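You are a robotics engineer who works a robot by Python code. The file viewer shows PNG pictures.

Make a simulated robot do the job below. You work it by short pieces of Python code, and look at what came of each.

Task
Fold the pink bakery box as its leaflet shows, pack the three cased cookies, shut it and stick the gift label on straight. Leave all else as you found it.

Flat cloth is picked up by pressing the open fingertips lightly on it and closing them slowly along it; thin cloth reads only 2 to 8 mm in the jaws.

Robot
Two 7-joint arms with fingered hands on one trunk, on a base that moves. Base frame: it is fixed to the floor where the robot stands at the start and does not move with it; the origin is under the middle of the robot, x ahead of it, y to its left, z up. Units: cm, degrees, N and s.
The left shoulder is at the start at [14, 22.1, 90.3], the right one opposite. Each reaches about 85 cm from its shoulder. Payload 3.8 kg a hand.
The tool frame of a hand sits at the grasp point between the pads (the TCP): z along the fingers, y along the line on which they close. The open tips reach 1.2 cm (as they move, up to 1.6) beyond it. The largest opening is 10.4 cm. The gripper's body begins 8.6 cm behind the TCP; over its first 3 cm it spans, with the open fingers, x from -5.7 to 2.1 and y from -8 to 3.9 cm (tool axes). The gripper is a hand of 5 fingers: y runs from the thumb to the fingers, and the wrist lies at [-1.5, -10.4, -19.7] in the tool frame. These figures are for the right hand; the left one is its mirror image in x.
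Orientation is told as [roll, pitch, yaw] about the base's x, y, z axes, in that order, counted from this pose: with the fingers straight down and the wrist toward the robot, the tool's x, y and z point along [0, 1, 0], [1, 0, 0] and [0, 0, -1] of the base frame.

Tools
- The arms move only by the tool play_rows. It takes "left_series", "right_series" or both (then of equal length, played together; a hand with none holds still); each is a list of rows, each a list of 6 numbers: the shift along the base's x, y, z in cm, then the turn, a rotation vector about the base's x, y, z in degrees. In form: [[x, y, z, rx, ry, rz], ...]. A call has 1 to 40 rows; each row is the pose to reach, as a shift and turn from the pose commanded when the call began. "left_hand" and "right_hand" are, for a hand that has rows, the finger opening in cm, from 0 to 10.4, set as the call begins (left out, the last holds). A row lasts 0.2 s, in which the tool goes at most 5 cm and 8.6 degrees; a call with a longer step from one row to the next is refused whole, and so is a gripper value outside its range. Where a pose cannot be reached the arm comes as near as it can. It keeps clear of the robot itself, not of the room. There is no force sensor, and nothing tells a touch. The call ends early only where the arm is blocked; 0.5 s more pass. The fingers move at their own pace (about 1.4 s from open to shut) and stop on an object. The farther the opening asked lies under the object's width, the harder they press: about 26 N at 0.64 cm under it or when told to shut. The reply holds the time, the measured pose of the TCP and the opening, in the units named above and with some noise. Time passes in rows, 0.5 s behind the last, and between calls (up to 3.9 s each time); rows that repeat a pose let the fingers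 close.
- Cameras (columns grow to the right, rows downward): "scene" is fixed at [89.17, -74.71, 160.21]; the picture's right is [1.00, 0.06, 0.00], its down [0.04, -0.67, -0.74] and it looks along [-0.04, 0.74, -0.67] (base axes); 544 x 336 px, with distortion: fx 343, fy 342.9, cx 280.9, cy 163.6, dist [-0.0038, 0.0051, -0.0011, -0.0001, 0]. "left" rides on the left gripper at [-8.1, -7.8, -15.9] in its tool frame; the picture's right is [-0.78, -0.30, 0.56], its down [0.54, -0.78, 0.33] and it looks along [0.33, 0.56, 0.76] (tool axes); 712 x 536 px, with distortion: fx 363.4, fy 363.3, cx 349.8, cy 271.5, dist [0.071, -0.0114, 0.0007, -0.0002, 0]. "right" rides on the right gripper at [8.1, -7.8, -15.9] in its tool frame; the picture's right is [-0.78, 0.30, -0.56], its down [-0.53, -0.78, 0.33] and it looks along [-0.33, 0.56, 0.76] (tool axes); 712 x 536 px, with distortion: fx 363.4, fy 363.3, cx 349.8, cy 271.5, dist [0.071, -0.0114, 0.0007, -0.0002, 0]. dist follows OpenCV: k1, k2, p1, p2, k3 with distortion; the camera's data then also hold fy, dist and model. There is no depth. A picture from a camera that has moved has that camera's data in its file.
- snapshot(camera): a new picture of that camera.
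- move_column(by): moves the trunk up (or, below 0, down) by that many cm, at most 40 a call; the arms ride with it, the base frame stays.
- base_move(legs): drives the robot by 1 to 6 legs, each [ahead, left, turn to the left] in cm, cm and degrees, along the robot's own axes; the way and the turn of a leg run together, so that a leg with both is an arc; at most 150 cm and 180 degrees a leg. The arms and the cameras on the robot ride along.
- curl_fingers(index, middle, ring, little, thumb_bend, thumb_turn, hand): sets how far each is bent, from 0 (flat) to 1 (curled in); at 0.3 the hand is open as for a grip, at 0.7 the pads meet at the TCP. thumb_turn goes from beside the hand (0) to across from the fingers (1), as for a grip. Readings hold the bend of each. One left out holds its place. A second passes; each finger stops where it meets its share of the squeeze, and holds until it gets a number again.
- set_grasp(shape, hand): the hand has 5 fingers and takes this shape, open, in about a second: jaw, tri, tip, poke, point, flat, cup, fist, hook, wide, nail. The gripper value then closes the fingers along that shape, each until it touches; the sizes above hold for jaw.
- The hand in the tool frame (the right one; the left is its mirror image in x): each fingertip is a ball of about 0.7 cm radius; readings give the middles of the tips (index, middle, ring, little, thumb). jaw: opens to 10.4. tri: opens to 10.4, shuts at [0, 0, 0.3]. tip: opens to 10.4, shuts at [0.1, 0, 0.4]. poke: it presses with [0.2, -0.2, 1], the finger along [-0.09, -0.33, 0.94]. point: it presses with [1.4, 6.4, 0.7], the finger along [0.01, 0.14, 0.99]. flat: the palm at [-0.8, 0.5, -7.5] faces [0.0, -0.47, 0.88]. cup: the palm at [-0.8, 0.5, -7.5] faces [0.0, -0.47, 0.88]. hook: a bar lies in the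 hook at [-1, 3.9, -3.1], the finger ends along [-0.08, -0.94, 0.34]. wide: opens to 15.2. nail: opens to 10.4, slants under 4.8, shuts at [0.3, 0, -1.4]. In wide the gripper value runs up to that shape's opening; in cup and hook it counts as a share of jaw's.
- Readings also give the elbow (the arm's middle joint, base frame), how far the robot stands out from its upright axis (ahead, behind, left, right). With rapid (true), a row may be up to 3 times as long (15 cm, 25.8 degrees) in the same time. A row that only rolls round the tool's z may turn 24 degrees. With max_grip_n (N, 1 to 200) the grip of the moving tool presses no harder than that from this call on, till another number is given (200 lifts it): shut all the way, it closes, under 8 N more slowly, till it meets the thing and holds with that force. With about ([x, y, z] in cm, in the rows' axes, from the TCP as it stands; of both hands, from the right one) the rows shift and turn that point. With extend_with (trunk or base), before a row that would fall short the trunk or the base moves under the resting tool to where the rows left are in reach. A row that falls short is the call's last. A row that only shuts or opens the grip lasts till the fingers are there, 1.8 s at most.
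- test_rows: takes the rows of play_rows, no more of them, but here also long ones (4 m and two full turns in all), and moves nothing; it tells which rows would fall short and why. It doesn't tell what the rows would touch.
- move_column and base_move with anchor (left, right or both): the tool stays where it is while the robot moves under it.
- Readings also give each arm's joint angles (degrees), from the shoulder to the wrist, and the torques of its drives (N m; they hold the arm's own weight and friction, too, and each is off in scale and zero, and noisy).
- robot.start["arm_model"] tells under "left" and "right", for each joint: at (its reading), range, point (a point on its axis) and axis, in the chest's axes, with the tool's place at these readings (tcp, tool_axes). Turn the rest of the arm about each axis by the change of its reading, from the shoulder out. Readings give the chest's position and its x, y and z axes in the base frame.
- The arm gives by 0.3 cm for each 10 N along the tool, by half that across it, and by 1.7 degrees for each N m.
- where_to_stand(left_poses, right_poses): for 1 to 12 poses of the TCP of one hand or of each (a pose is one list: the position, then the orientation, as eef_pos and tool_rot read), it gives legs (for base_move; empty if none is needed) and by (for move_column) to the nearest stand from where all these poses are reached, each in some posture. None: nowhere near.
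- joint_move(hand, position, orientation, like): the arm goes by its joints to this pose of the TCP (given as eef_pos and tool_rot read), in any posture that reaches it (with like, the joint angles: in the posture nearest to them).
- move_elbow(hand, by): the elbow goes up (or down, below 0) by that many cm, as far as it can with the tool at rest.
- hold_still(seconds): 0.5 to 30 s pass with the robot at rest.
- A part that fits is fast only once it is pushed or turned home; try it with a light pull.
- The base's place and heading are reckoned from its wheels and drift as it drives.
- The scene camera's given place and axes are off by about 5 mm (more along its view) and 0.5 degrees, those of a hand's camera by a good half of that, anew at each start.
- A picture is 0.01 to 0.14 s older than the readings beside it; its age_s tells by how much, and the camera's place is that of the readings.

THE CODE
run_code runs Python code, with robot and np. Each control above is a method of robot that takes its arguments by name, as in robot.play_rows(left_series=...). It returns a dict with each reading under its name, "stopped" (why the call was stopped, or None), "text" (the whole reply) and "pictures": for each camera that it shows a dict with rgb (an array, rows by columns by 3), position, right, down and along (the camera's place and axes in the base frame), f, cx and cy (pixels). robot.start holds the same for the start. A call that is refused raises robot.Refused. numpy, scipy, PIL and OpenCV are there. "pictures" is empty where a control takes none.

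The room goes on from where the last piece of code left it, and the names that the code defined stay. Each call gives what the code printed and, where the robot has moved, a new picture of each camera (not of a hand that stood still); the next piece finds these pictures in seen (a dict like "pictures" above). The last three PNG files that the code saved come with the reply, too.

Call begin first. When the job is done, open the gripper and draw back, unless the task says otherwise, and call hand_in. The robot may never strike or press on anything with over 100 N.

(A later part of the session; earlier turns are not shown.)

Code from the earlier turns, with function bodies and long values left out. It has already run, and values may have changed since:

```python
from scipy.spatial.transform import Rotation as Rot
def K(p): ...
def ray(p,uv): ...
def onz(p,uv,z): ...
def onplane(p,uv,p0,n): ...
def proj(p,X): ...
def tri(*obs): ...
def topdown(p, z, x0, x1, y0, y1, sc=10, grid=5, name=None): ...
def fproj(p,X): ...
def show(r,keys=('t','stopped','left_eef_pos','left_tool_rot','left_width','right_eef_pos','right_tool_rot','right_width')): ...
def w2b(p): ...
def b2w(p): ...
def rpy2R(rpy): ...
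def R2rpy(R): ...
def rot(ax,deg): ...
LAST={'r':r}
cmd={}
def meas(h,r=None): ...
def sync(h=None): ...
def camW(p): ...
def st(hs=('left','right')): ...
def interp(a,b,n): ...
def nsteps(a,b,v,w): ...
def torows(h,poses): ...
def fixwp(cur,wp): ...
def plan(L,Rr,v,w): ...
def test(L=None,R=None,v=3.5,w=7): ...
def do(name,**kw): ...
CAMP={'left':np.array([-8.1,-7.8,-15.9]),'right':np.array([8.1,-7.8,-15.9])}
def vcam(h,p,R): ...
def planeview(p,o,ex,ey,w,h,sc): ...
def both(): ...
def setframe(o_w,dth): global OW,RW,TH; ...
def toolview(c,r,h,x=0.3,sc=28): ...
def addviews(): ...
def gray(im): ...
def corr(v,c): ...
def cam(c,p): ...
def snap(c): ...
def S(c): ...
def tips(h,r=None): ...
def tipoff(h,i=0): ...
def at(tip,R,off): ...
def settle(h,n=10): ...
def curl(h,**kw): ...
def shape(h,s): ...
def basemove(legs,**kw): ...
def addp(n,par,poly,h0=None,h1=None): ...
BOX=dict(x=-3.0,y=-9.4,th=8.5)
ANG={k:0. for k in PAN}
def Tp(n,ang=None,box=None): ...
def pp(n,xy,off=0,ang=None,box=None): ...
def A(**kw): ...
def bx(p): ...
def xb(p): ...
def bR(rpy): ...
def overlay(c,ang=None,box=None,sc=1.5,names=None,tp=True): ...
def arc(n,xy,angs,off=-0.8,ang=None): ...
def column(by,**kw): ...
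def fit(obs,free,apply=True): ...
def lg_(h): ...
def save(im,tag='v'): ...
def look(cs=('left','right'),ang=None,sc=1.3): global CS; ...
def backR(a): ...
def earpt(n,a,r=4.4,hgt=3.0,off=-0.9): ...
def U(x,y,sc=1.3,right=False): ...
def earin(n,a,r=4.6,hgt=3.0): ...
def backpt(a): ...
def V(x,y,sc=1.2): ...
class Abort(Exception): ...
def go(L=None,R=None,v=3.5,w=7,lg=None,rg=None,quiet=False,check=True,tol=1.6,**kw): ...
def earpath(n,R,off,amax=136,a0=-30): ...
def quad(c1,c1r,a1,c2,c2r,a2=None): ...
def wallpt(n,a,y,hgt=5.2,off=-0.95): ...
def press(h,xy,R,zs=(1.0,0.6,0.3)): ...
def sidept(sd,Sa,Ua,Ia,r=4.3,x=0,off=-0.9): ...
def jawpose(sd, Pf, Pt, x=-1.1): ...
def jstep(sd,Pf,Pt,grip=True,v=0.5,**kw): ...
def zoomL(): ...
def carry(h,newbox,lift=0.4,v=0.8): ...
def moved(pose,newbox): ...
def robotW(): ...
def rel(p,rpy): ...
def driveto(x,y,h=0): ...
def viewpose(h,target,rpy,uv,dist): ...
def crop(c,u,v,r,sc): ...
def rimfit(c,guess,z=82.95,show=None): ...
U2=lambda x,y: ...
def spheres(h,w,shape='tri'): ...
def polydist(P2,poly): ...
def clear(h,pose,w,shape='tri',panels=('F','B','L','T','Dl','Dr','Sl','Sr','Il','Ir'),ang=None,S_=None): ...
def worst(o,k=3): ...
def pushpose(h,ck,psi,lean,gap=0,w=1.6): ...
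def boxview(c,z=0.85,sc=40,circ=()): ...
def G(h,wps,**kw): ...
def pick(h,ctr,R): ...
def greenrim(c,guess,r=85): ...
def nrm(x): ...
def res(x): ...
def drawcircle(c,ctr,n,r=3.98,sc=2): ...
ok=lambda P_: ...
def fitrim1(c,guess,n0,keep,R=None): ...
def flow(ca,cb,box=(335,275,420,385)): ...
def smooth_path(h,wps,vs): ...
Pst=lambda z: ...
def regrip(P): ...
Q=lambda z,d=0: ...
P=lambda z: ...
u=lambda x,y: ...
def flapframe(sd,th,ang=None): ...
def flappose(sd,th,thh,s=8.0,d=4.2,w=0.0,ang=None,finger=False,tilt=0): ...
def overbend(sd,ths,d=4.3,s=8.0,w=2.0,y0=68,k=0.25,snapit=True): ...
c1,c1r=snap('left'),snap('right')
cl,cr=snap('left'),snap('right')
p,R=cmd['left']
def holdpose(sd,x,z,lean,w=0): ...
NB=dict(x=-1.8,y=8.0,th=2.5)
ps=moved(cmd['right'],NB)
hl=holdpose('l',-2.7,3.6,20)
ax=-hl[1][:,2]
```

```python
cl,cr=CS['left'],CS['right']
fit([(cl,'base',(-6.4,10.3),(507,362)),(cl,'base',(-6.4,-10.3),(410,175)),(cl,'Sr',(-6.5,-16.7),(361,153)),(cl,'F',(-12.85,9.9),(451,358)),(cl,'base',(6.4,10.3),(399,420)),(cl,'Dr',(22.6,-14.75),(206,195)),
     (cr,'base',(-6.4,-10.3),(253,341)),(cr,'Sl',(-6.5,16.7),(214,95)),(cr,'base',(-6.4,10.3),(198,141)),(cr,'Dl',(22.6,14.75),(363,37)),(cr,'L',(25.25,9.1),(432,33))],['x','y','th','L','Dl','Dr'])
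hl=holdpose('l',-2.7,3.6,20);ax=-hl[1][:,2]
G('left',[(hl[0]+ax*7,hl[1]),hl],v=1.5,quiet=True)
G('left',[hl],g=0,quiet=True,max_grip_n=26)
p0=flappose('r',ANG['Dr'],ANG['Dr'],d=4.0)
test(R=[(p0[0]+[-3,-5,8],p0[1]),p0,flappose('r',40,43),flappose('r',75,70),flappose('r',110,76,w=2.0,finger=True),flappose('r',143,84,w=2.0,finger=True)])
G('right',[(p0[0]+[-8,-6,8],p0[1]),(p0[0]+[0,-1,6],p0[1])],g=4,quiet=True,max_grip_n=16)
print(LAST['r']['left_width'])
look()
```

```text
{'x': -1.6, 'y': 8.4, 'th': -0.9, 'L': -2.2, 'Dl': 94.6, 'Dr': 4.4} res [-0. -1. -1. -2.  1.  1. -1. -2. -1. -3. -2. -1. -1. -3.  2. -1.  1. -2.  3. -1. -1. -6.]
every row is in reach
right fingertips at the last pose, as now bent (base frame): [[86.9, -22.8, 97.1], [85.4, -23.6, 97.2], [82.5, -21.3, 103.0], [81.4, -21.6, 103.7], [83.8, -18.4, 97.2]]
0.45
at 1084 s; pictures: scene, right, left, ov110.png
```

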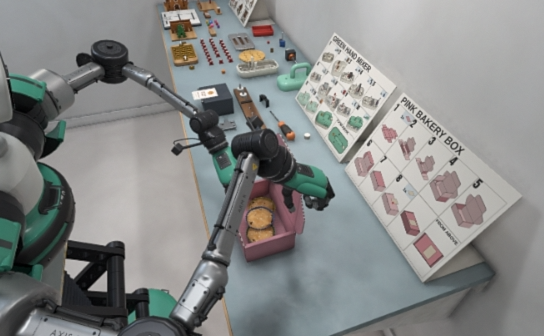

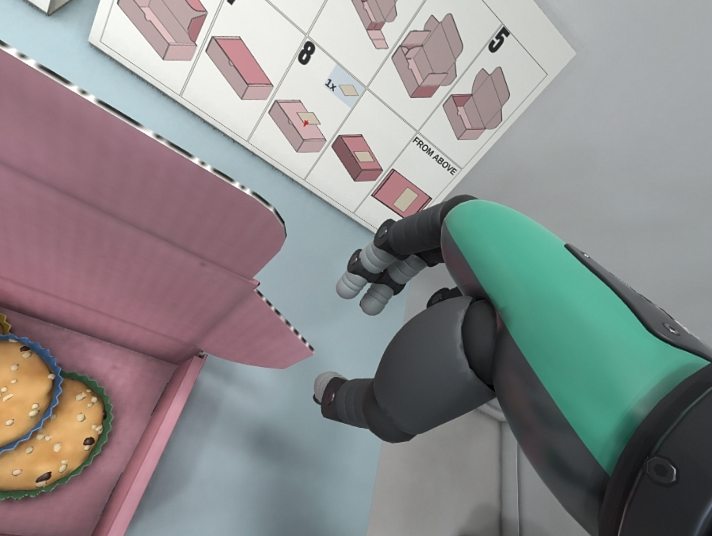

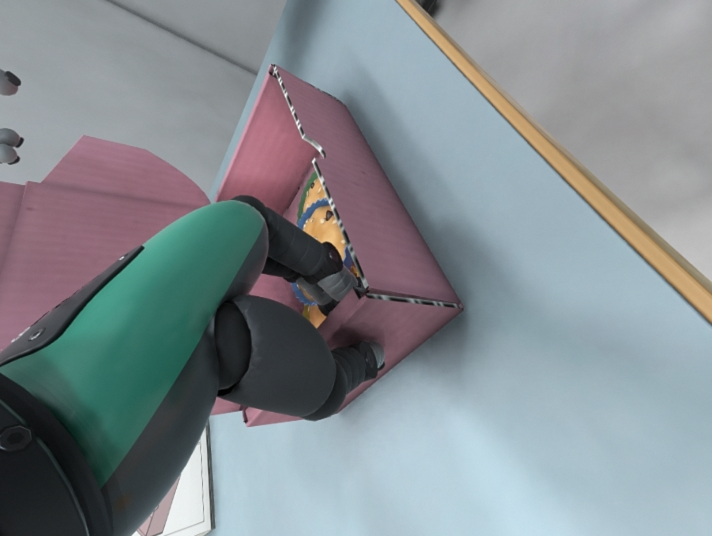

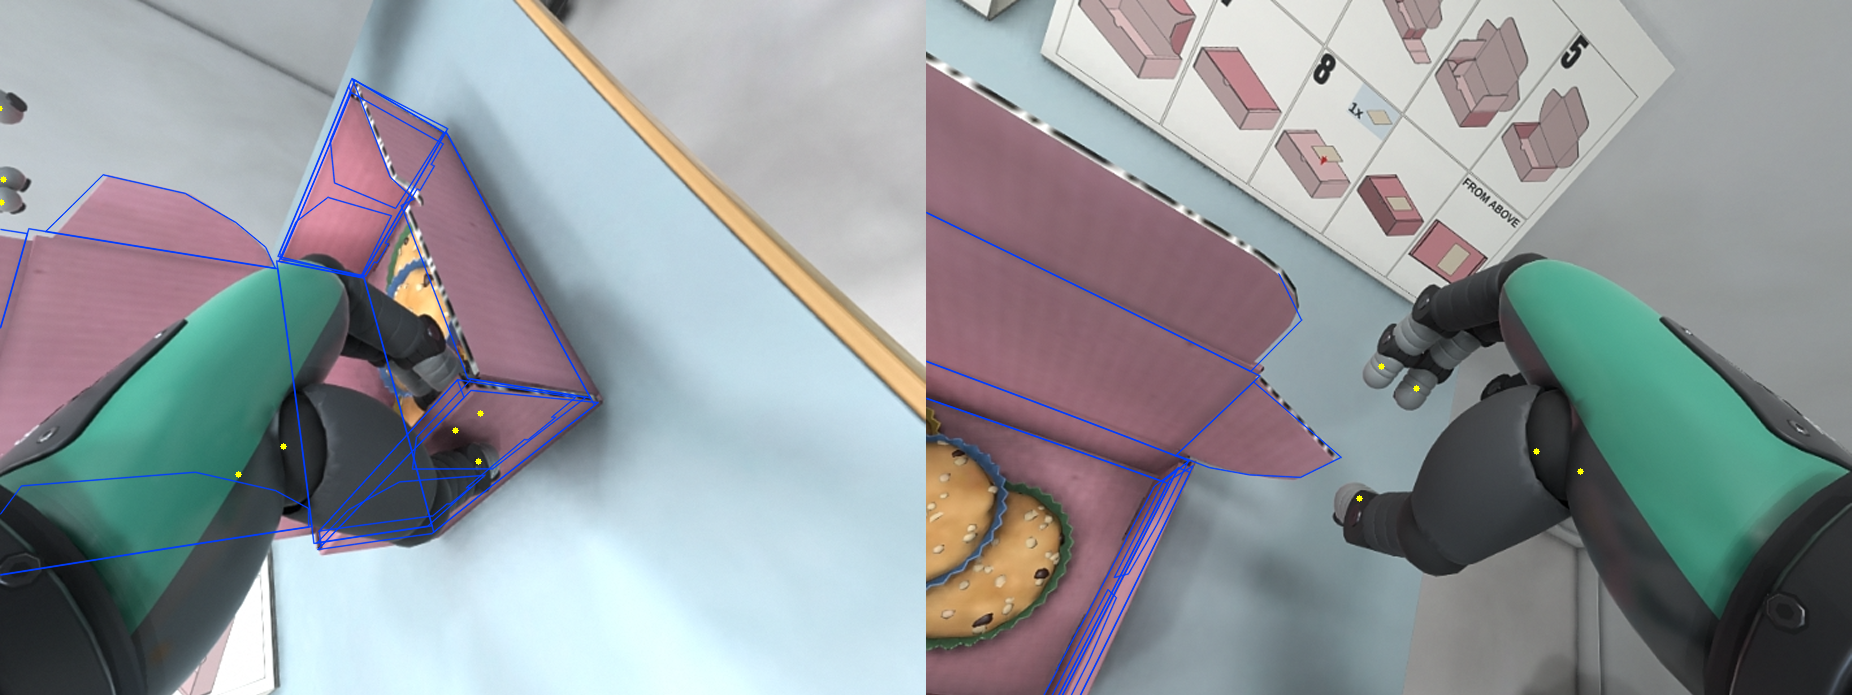

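```python
leafpic=CS['right']
G('right',[p0],v=1.5,quiet=True)
G('right',[p0],g=0,quiet=True,max_grip_n=16);do('hold_still',seconds=0.6)
G('right',[flappose('r',t,min(t+3,70),d=4.0) for t in (15,25,35,45,55,65,75)],v=0.6,w=4,quiet=True)
G('right',[flappose('r',78,70,d=3.8,w=2.0,finger=True)],g=2.0,v=0.6,w=4,quiet=True)
overbend('r',[90,100,110,120,128],d=4.1)
st(('right',))
c1,c1r=snap('left'),snap('right')
overbend('r',[110,95,80],d=4.1)
G('right',[flappose('r',62,60,d=4.3,w=5.0,finger=True)],g=5.0,v=0.8,w=4,quiet=True);do('hold_still',seconds=0.6)
cl,cr=snap('left'),snap('right')
quad(c1,c1r,A(Dr=120),cl,cr,A(Dr=78))
```

```text
right p [ 0.9   2.63 97.34] rpy [  0.   -0.1 -83.2] w 2.06 | dev [ 0.02 -0.08 -0.  ] [-0.1 -0.   0.2] q [ 111    6 -108   69   86 -110  141]
t 1096.3 stopped None
at 1100 s; pictures: scene, right, v111.png
```

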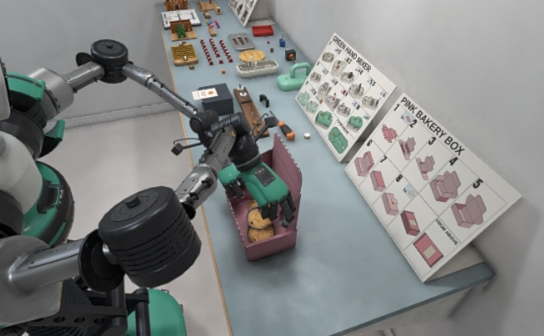

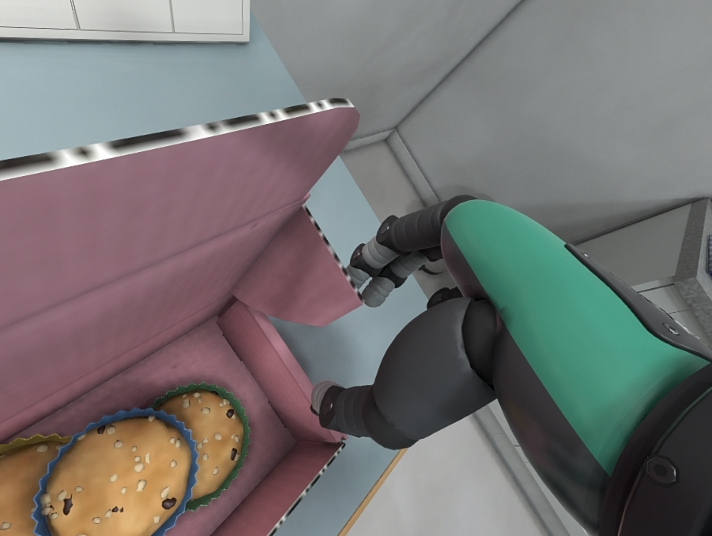

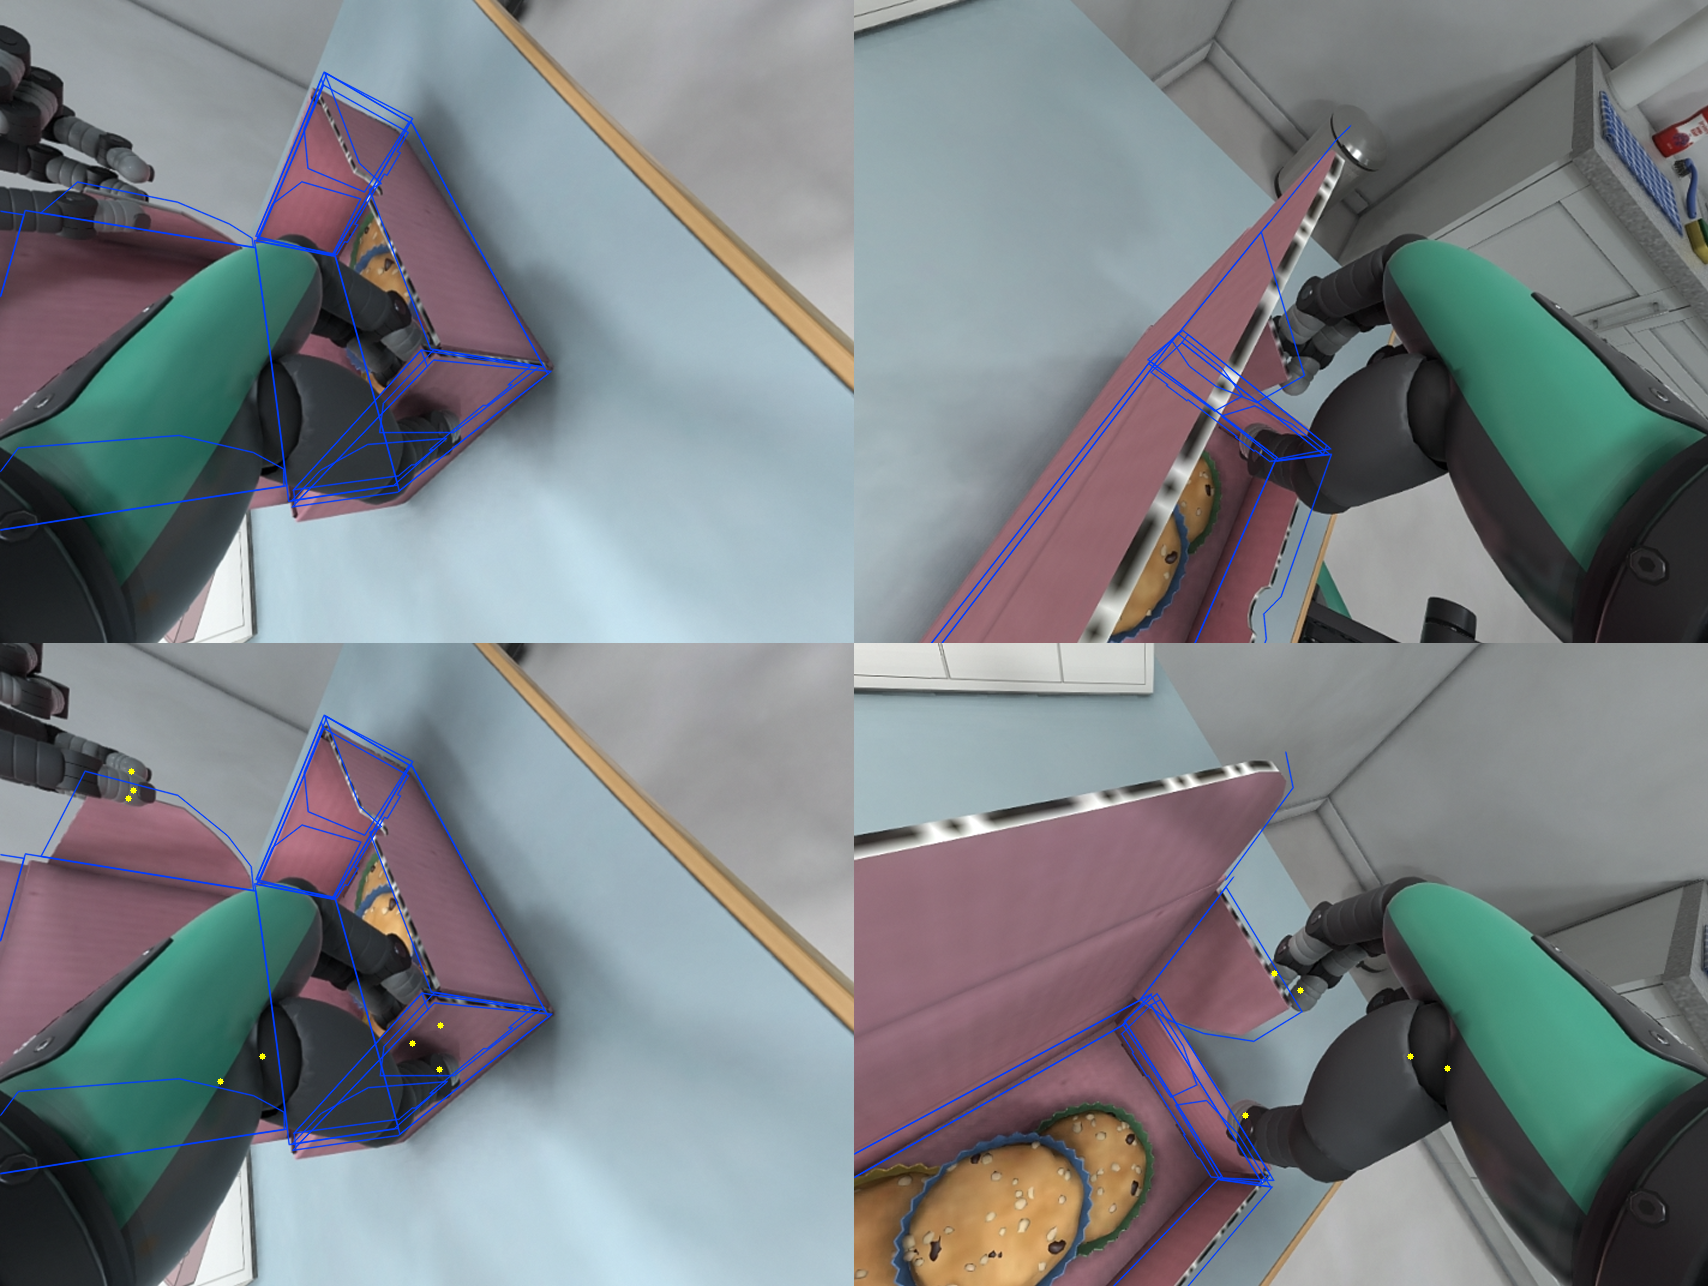

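```python
fit([(cr,'Dr',(22.6,-14.75),(364,301)),(cr,'Dr',(18.3,-14.75),(323,326)),(cr,'L',(25.25,-9.1),(308,195)),(cr,'F',(-12.85,-9.9),(344,443)),(cr,'T',(31.1,-7.2),(345,100)),
     (cl,'Sr',(-6.5,-16.7),V(325,727)),(cl,'base',(-6.4,10.3),V(552,1013)),(cl,'Sl',(6.5,16.7),V(296,1159)),(cl,'L',(25.25,-9.1),V(27,862)),(cl,'Dr',(22.6,-14.75),V(88,797))],['x','y','th','L','Dr'])
a0=ANG['Dr']
overbend('r',[a0-4])
overbend('r',[90,105,120,132,141],k=0.2)
c1,c1r=snap('left'),snap('right')
overbend('r',[125,105,88],k=0.2)
G('right',[flappose('r',76,60,d=4.6,w=5.0,finger=True)],g=5.0,v=0.8,w=4,quiet=True);do('hold_still',seconds=0.6)
cl,cr=snap('left'),snap('right')
quad(c1,c1r,A(Dr=132),cl,cr,A(Dr=90))
```

```text
{'x': -1.3, 'y': 8.7, 'th': 1.9, 'L': 0.1, 'Dr': 76.1} res [ -1.   3.  -1.   0.  -5.   0.  -2.  -1.   2.  -3.  -5.   1.   1.  -0.  -0.   0.  -4.   1.   0. -13.]
at 1108 s; pictures: scene, right, v112.png
```

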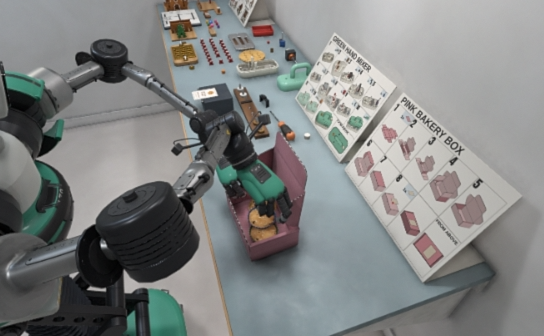

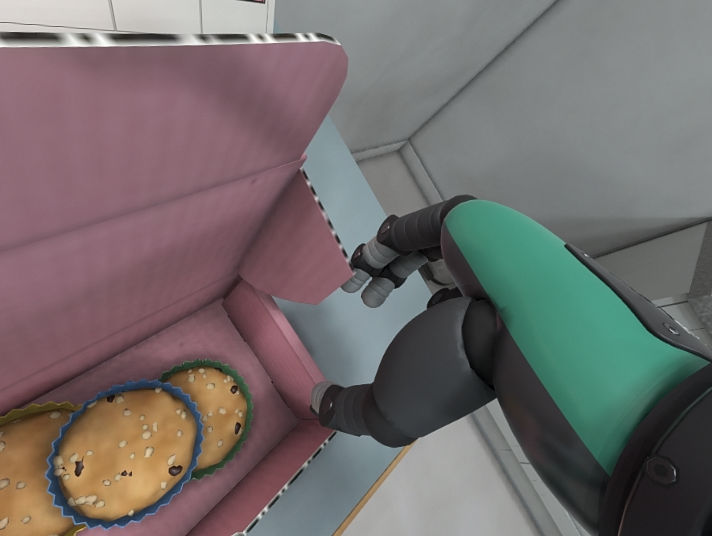

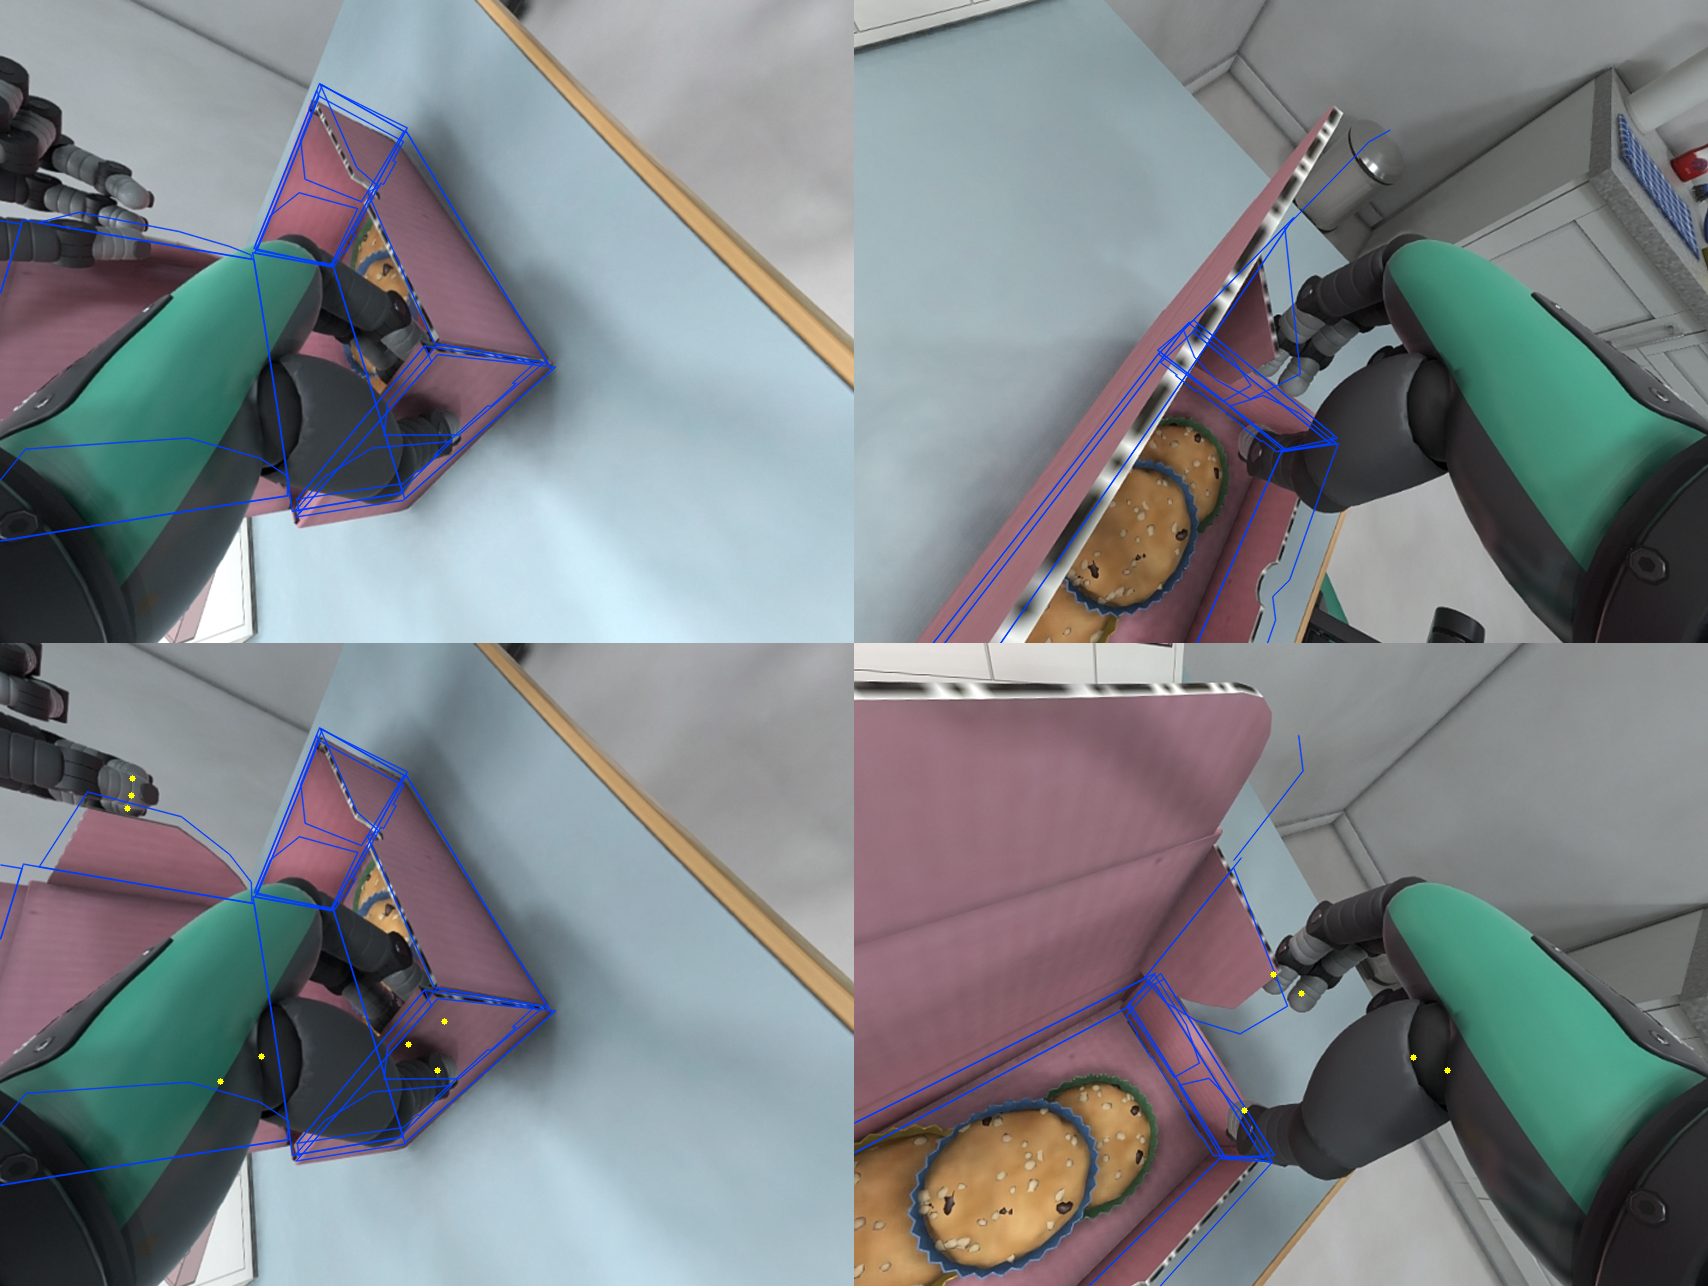

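```python
fit([(cr,'Dr',(22.6,-14.75),(354,276)),(cr,'Dr',(18.3,-14.75),(318,304)),(cr,'L',(25.25,-9.1),(305,156)),(cr,'F',(-12.85,-9.9),(335,431)),(cr,'T',(31.1,-7.2),(330,36)),
     (cl,'Sr',(-6.5,-16.7),V(319,736)),(cl,'base',(-6.4,10.3),V(551,1012)),(cl,'Sl',(6.5,16.7),V(297,1164)),(cl,'L',(25.25,-9.1),V(28,882))],['x','y','th','L','Dr'])
p,R=cmd['right']
def camat(h,pos,rpy):
    R=bR(rpy);return (np.array(pos,float)-R@CAMP[h],R)
pv=camat('right',bx([-13,-9.3,33]),[0,0,-5]);print(xb(pv[0]))
G('right',[(p+[0,-0.5,6],R),(p+[-5,-5,8],bR([0,0,-30])),pv],v=2,quiet=True)
look(['right'],sc=2)
```

```text
{'x': -1.0, 'y': 8.9, 'th': 3.1, 'L': -3.4, 'Dr': 82.8} res [ 3.  2.  2.  4. -3.  3.  9. -5.  2. -3. -2.  1.  1.  3. -1.  2. -5.  1.]
[ -5.94 -18.05  17.1 ]
at 1111 s; pictures: scene, right, ov113.png
```

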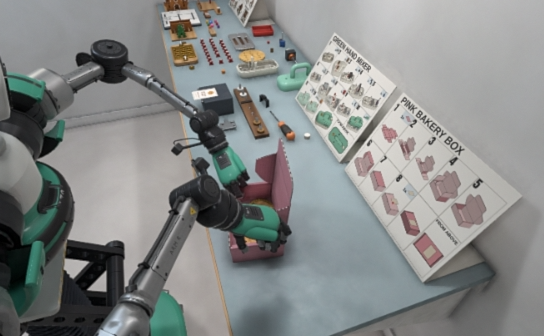

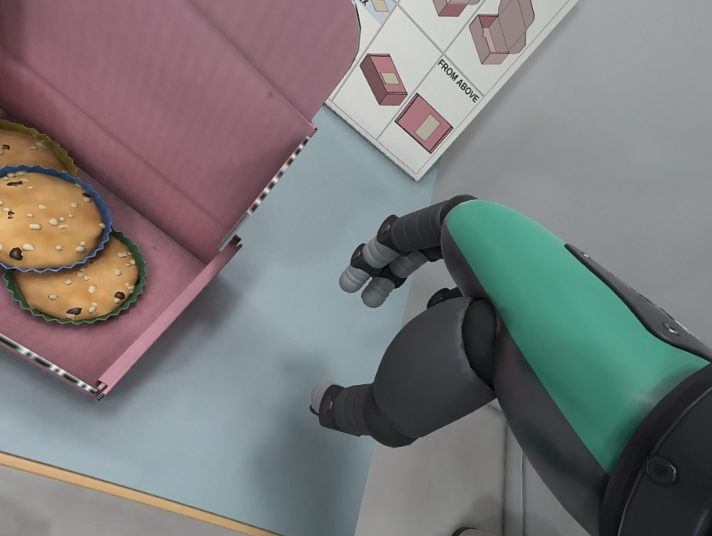

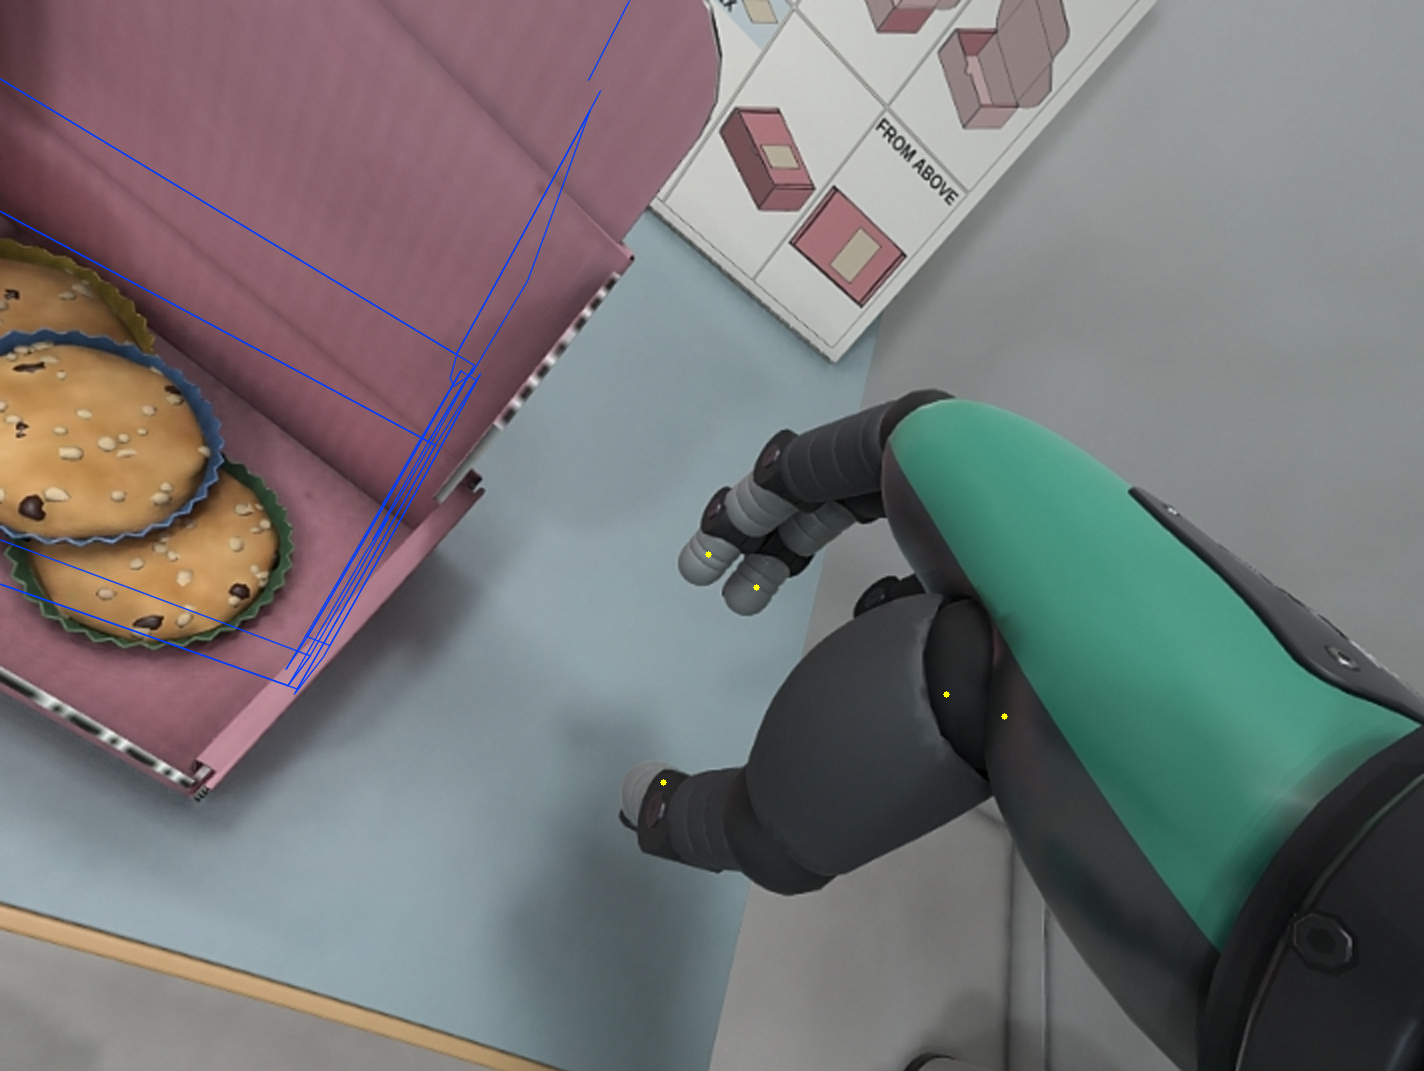

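```python
st()
cr=CS['right'];cl=snap('left')
fit([(cr,'Sr',(6.5,-16.7),U2(484,490)),(cr,'Sr',(-6.5,-16.7),U2(208,790)),(cr,'L',(25.25,-9.1),U2(632,255)),(cr,'Dr',(22.6,-14.75),U2(499,427)),(cr,'F',(-12.85,-9.9),U2(190,778))],['x','y','th','L','Dr'])
save(np.hstack([overlay(cl,None,sc=1.3),overlay(cr,None,sc=1.3)]))
print(xb(tips('left')[[0,1,4]]))
```

```text
left p [-4.27 18.26 86.32] rpy [ 20.1   0.2 -90.8] w 0.54 | dev [-0.05 -0.02  0.05] [ 0.2 -0.1  0.1] q [  97   53 -107  107   99  -34  -52]
right p [-5.87 -9.42 99.45] rpy [-0.3  0.1 -2.1] w 4.83 | dev [0.08 0.01 0.02] [-0.3  0.1 -0.2] q [ 126   61 -115  126   66  -69   73]
t 1110.7 stopped None
{'x': -3.0, 'y': 7.8, 'th': -11.2, 'L': -2.6, 'Dr': 83.9} res [ 1.  0. -2. -2.  0. -1. -0.  0.  2.  2.]
[[-3.49  9.36  3.6 ]
 [-2.47  9.27  3.9 ]
 [-3.02 11.11  4.02]]
at 1111 s; pictures: v114.png
```

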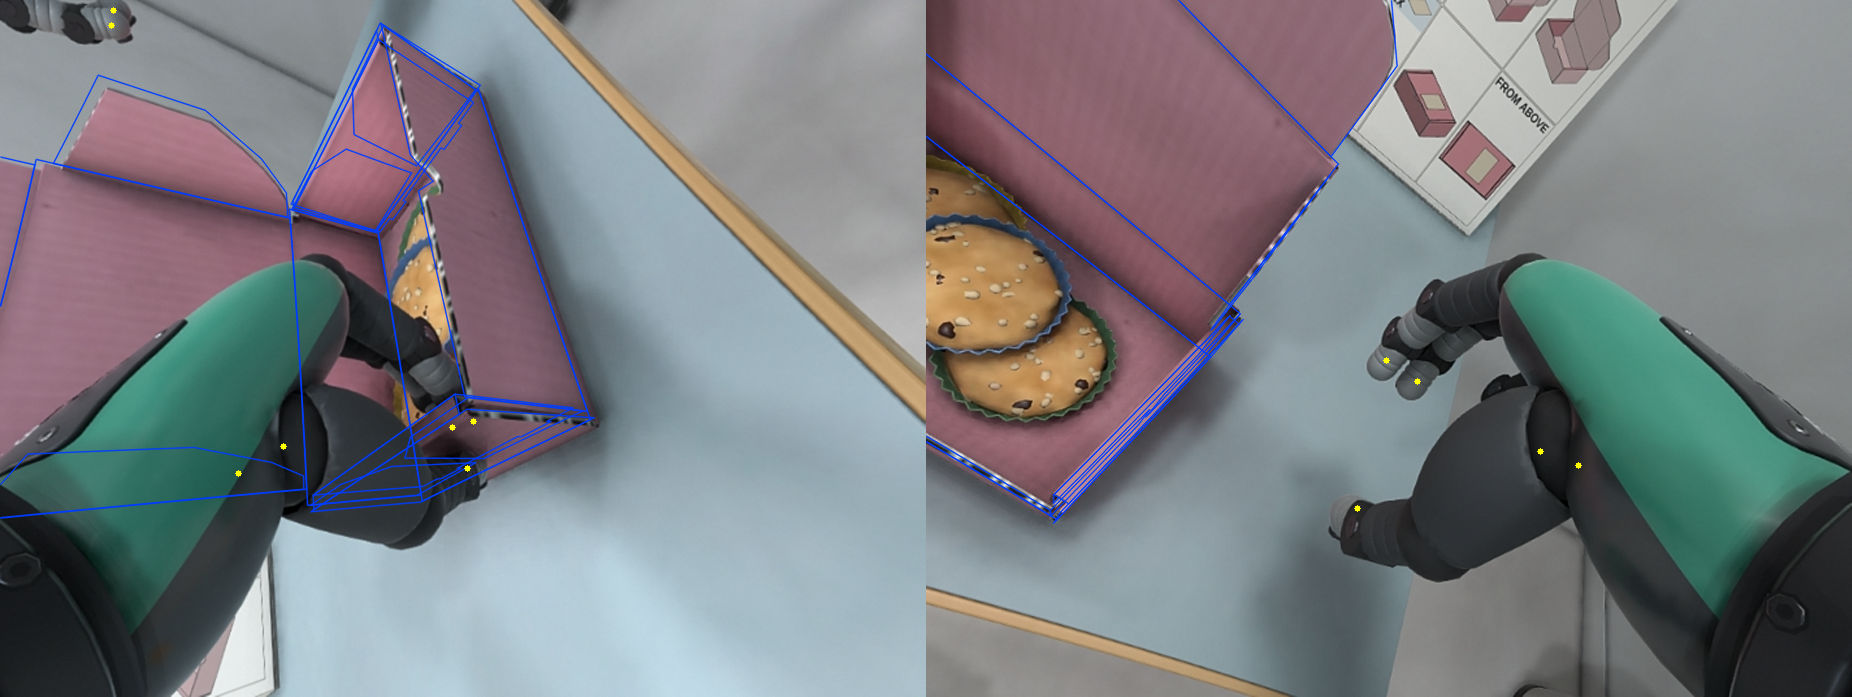

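```python
ANG['Dl']=92
for x in (-3.6,-2.8,-2.2):
    for lean in (10,20,28):
        ps=holdpose('l',x,3.2,lean)
        print(x,lean,worst(clear('left',ps,1.0,'jaw',panels=('F','B','L','T','Dl')),2),worst(clear('left',ps,1.0,'jaw',panels=('F','B','L','T','Dl'),ang=A(L=10)),2))
```

```text
-3.6 10 [('F', (0.8, 7)), ('Dl', (1.4, 68))] [('Dl', (-0.2, 69)), ('F', (0.8, 7))]
-3.6 20 [('F', (0.1, 7)), ('table', (2.4, 0))] [('F', (0.1, 7)), ('Dl', (1.7, 69))]
-3.6 28 [('F', (-0.4, 7)), ('table', (2.4, 0))] [('F', (-0.4, 7)), ('table', (2.4, 0))]
-2.8 10 [('Dl', (0.7, 69)), ('F', (1.6, 7))] [('Dl', (-1.0, 69)), ('F', (1.6, 7))]
-2.8 20 [('F', (0.9, 7)), ('Dl', (2.3, 68))] [('F', (0.9, 7)), ('Dl', (0.9, 69))]
-2.8 28 [('F', (0.2, 9)), ('table', (2.4, 0))] [('F', (0.2, 9)), ('Dl', (2.2, 37))]
-2.2 10 [('Dl', (0.1, 69)), ('F', (2.2, 7))] [('Dl', (-1.4, 69)), ('F', (2.2, 7))]
-2.2 20 [('F', (1.4, 9)), ('Dl', (1.8, 68))] [('Dl', (0.3, 69)), ('F', (1.4, 9))]
-2.2 28 [('F', (0.6, 9)), ('table', (2.4, 0))] [('F', (0.6, 9)), ('Dl', (1.7, 68))]
at 1111 s; pictures: none, as the robot has not moved
```

```python
G('left',[cmd['left']],g=3.5,quiet=True);do('hold_still',seconds=0.7)
p,R=cmd['left'];G('left',[(p-R[:,2]*10+[-1,0,2],R)],v=2,quiet=True)
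shape('left','jaw')
G('left',[cmd['left']],g=3.5,quiet=True);do('hold_still',seconds=0.8)
look()
```

```text
left [0.3, 0.3, 0.3, 0.3, 0.35, 0.97] [[-0.58, 5.79, 0.28], [1.12, 5.9, 0.41], [2.81, 5.92, 0.09], [4.34, 5.68, -1.8], [-0.01, -5.94, 0.08]]
at 1120 s; pictures: scene, left, ov115.png
```

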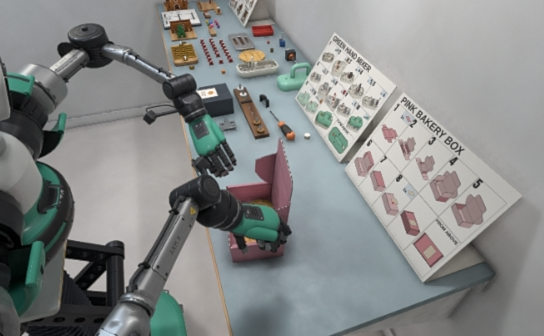

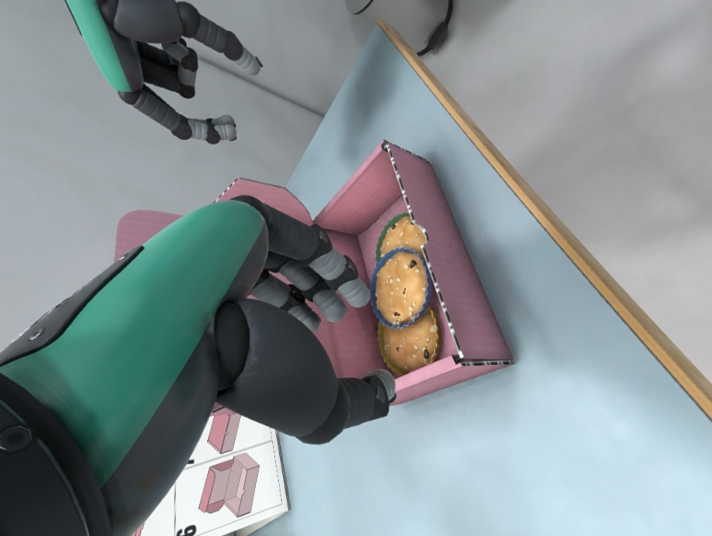

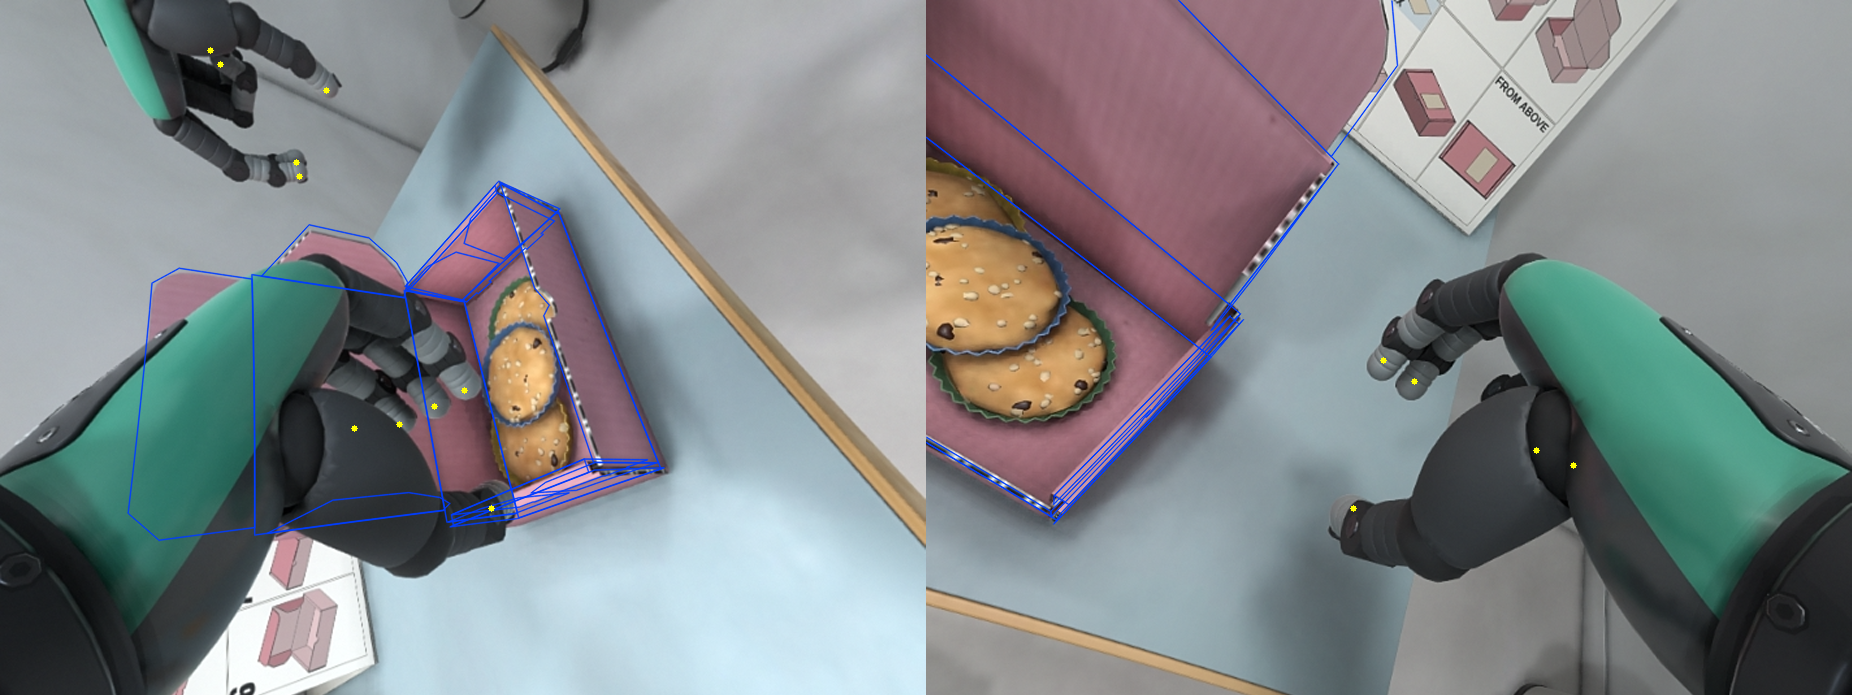

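```python
cl,cr=CS['left'],CS['right']
save(crop(cr,268,190,80,7))
fit([(cr,'Sr',(6.5,-16.7),U(1240,319,right=True)),(cr,'Sr',(-6.5,-16.7),U(1060,514,right=True)),(cr,'L',(25.25,-9.1),U(1333,163,right=True)),(cr,'Dr',(22.6,-14.75),U(1243,276,right=True)),
     (cl,'base',(-6.4,10.3),(514,364)),(cl,'Sr',(-6.5,-16.7),(384,141)),(cl,'F',(-12.85,9.9),(461,359)),(cl,'Dr',(22.6,-14.75),(238,178))],['x','y','th','L','Dr'])
hl=holdpose('l',-2.7,3.2,21);ax=-hl[1][:,2]
G('left',[(hl[0]+ax*8,hl[1]),hl],v=1.5,quiet=True)
G('left',[hl],g=0,quiet=True,max_grip_n=26);do('hold_still',seconds=0.8)
NB=dict(x=-2.5,y=8.2,th=1.0)
ps=moved(cmd['left'],NB)
G('left',[ps],v=0.6,w=1.5,quiet=True);BOX.update(NB)
print(LAST['r']['left_fingertips'])
look()
```

```text
{'x': -3.1, 'y': 8.0, 'th': -10.8, 'L': -2.5, 'Dr': 85.2} res [-1. -2. -3. -2. -0. -1. -1. -1. -2. -3. -0. -1. -3. -3.  0. -3.]
[[-0.48, 0.83, 0.34], [0.87, 0.63, 0.41], [2.7, 0.28, 0.03], [4.25, 0.15, -1.26], [-0.17, -1.11, 0.2]]
at 1128 s; pictures: scene, left, v116.png, ov117.png
```

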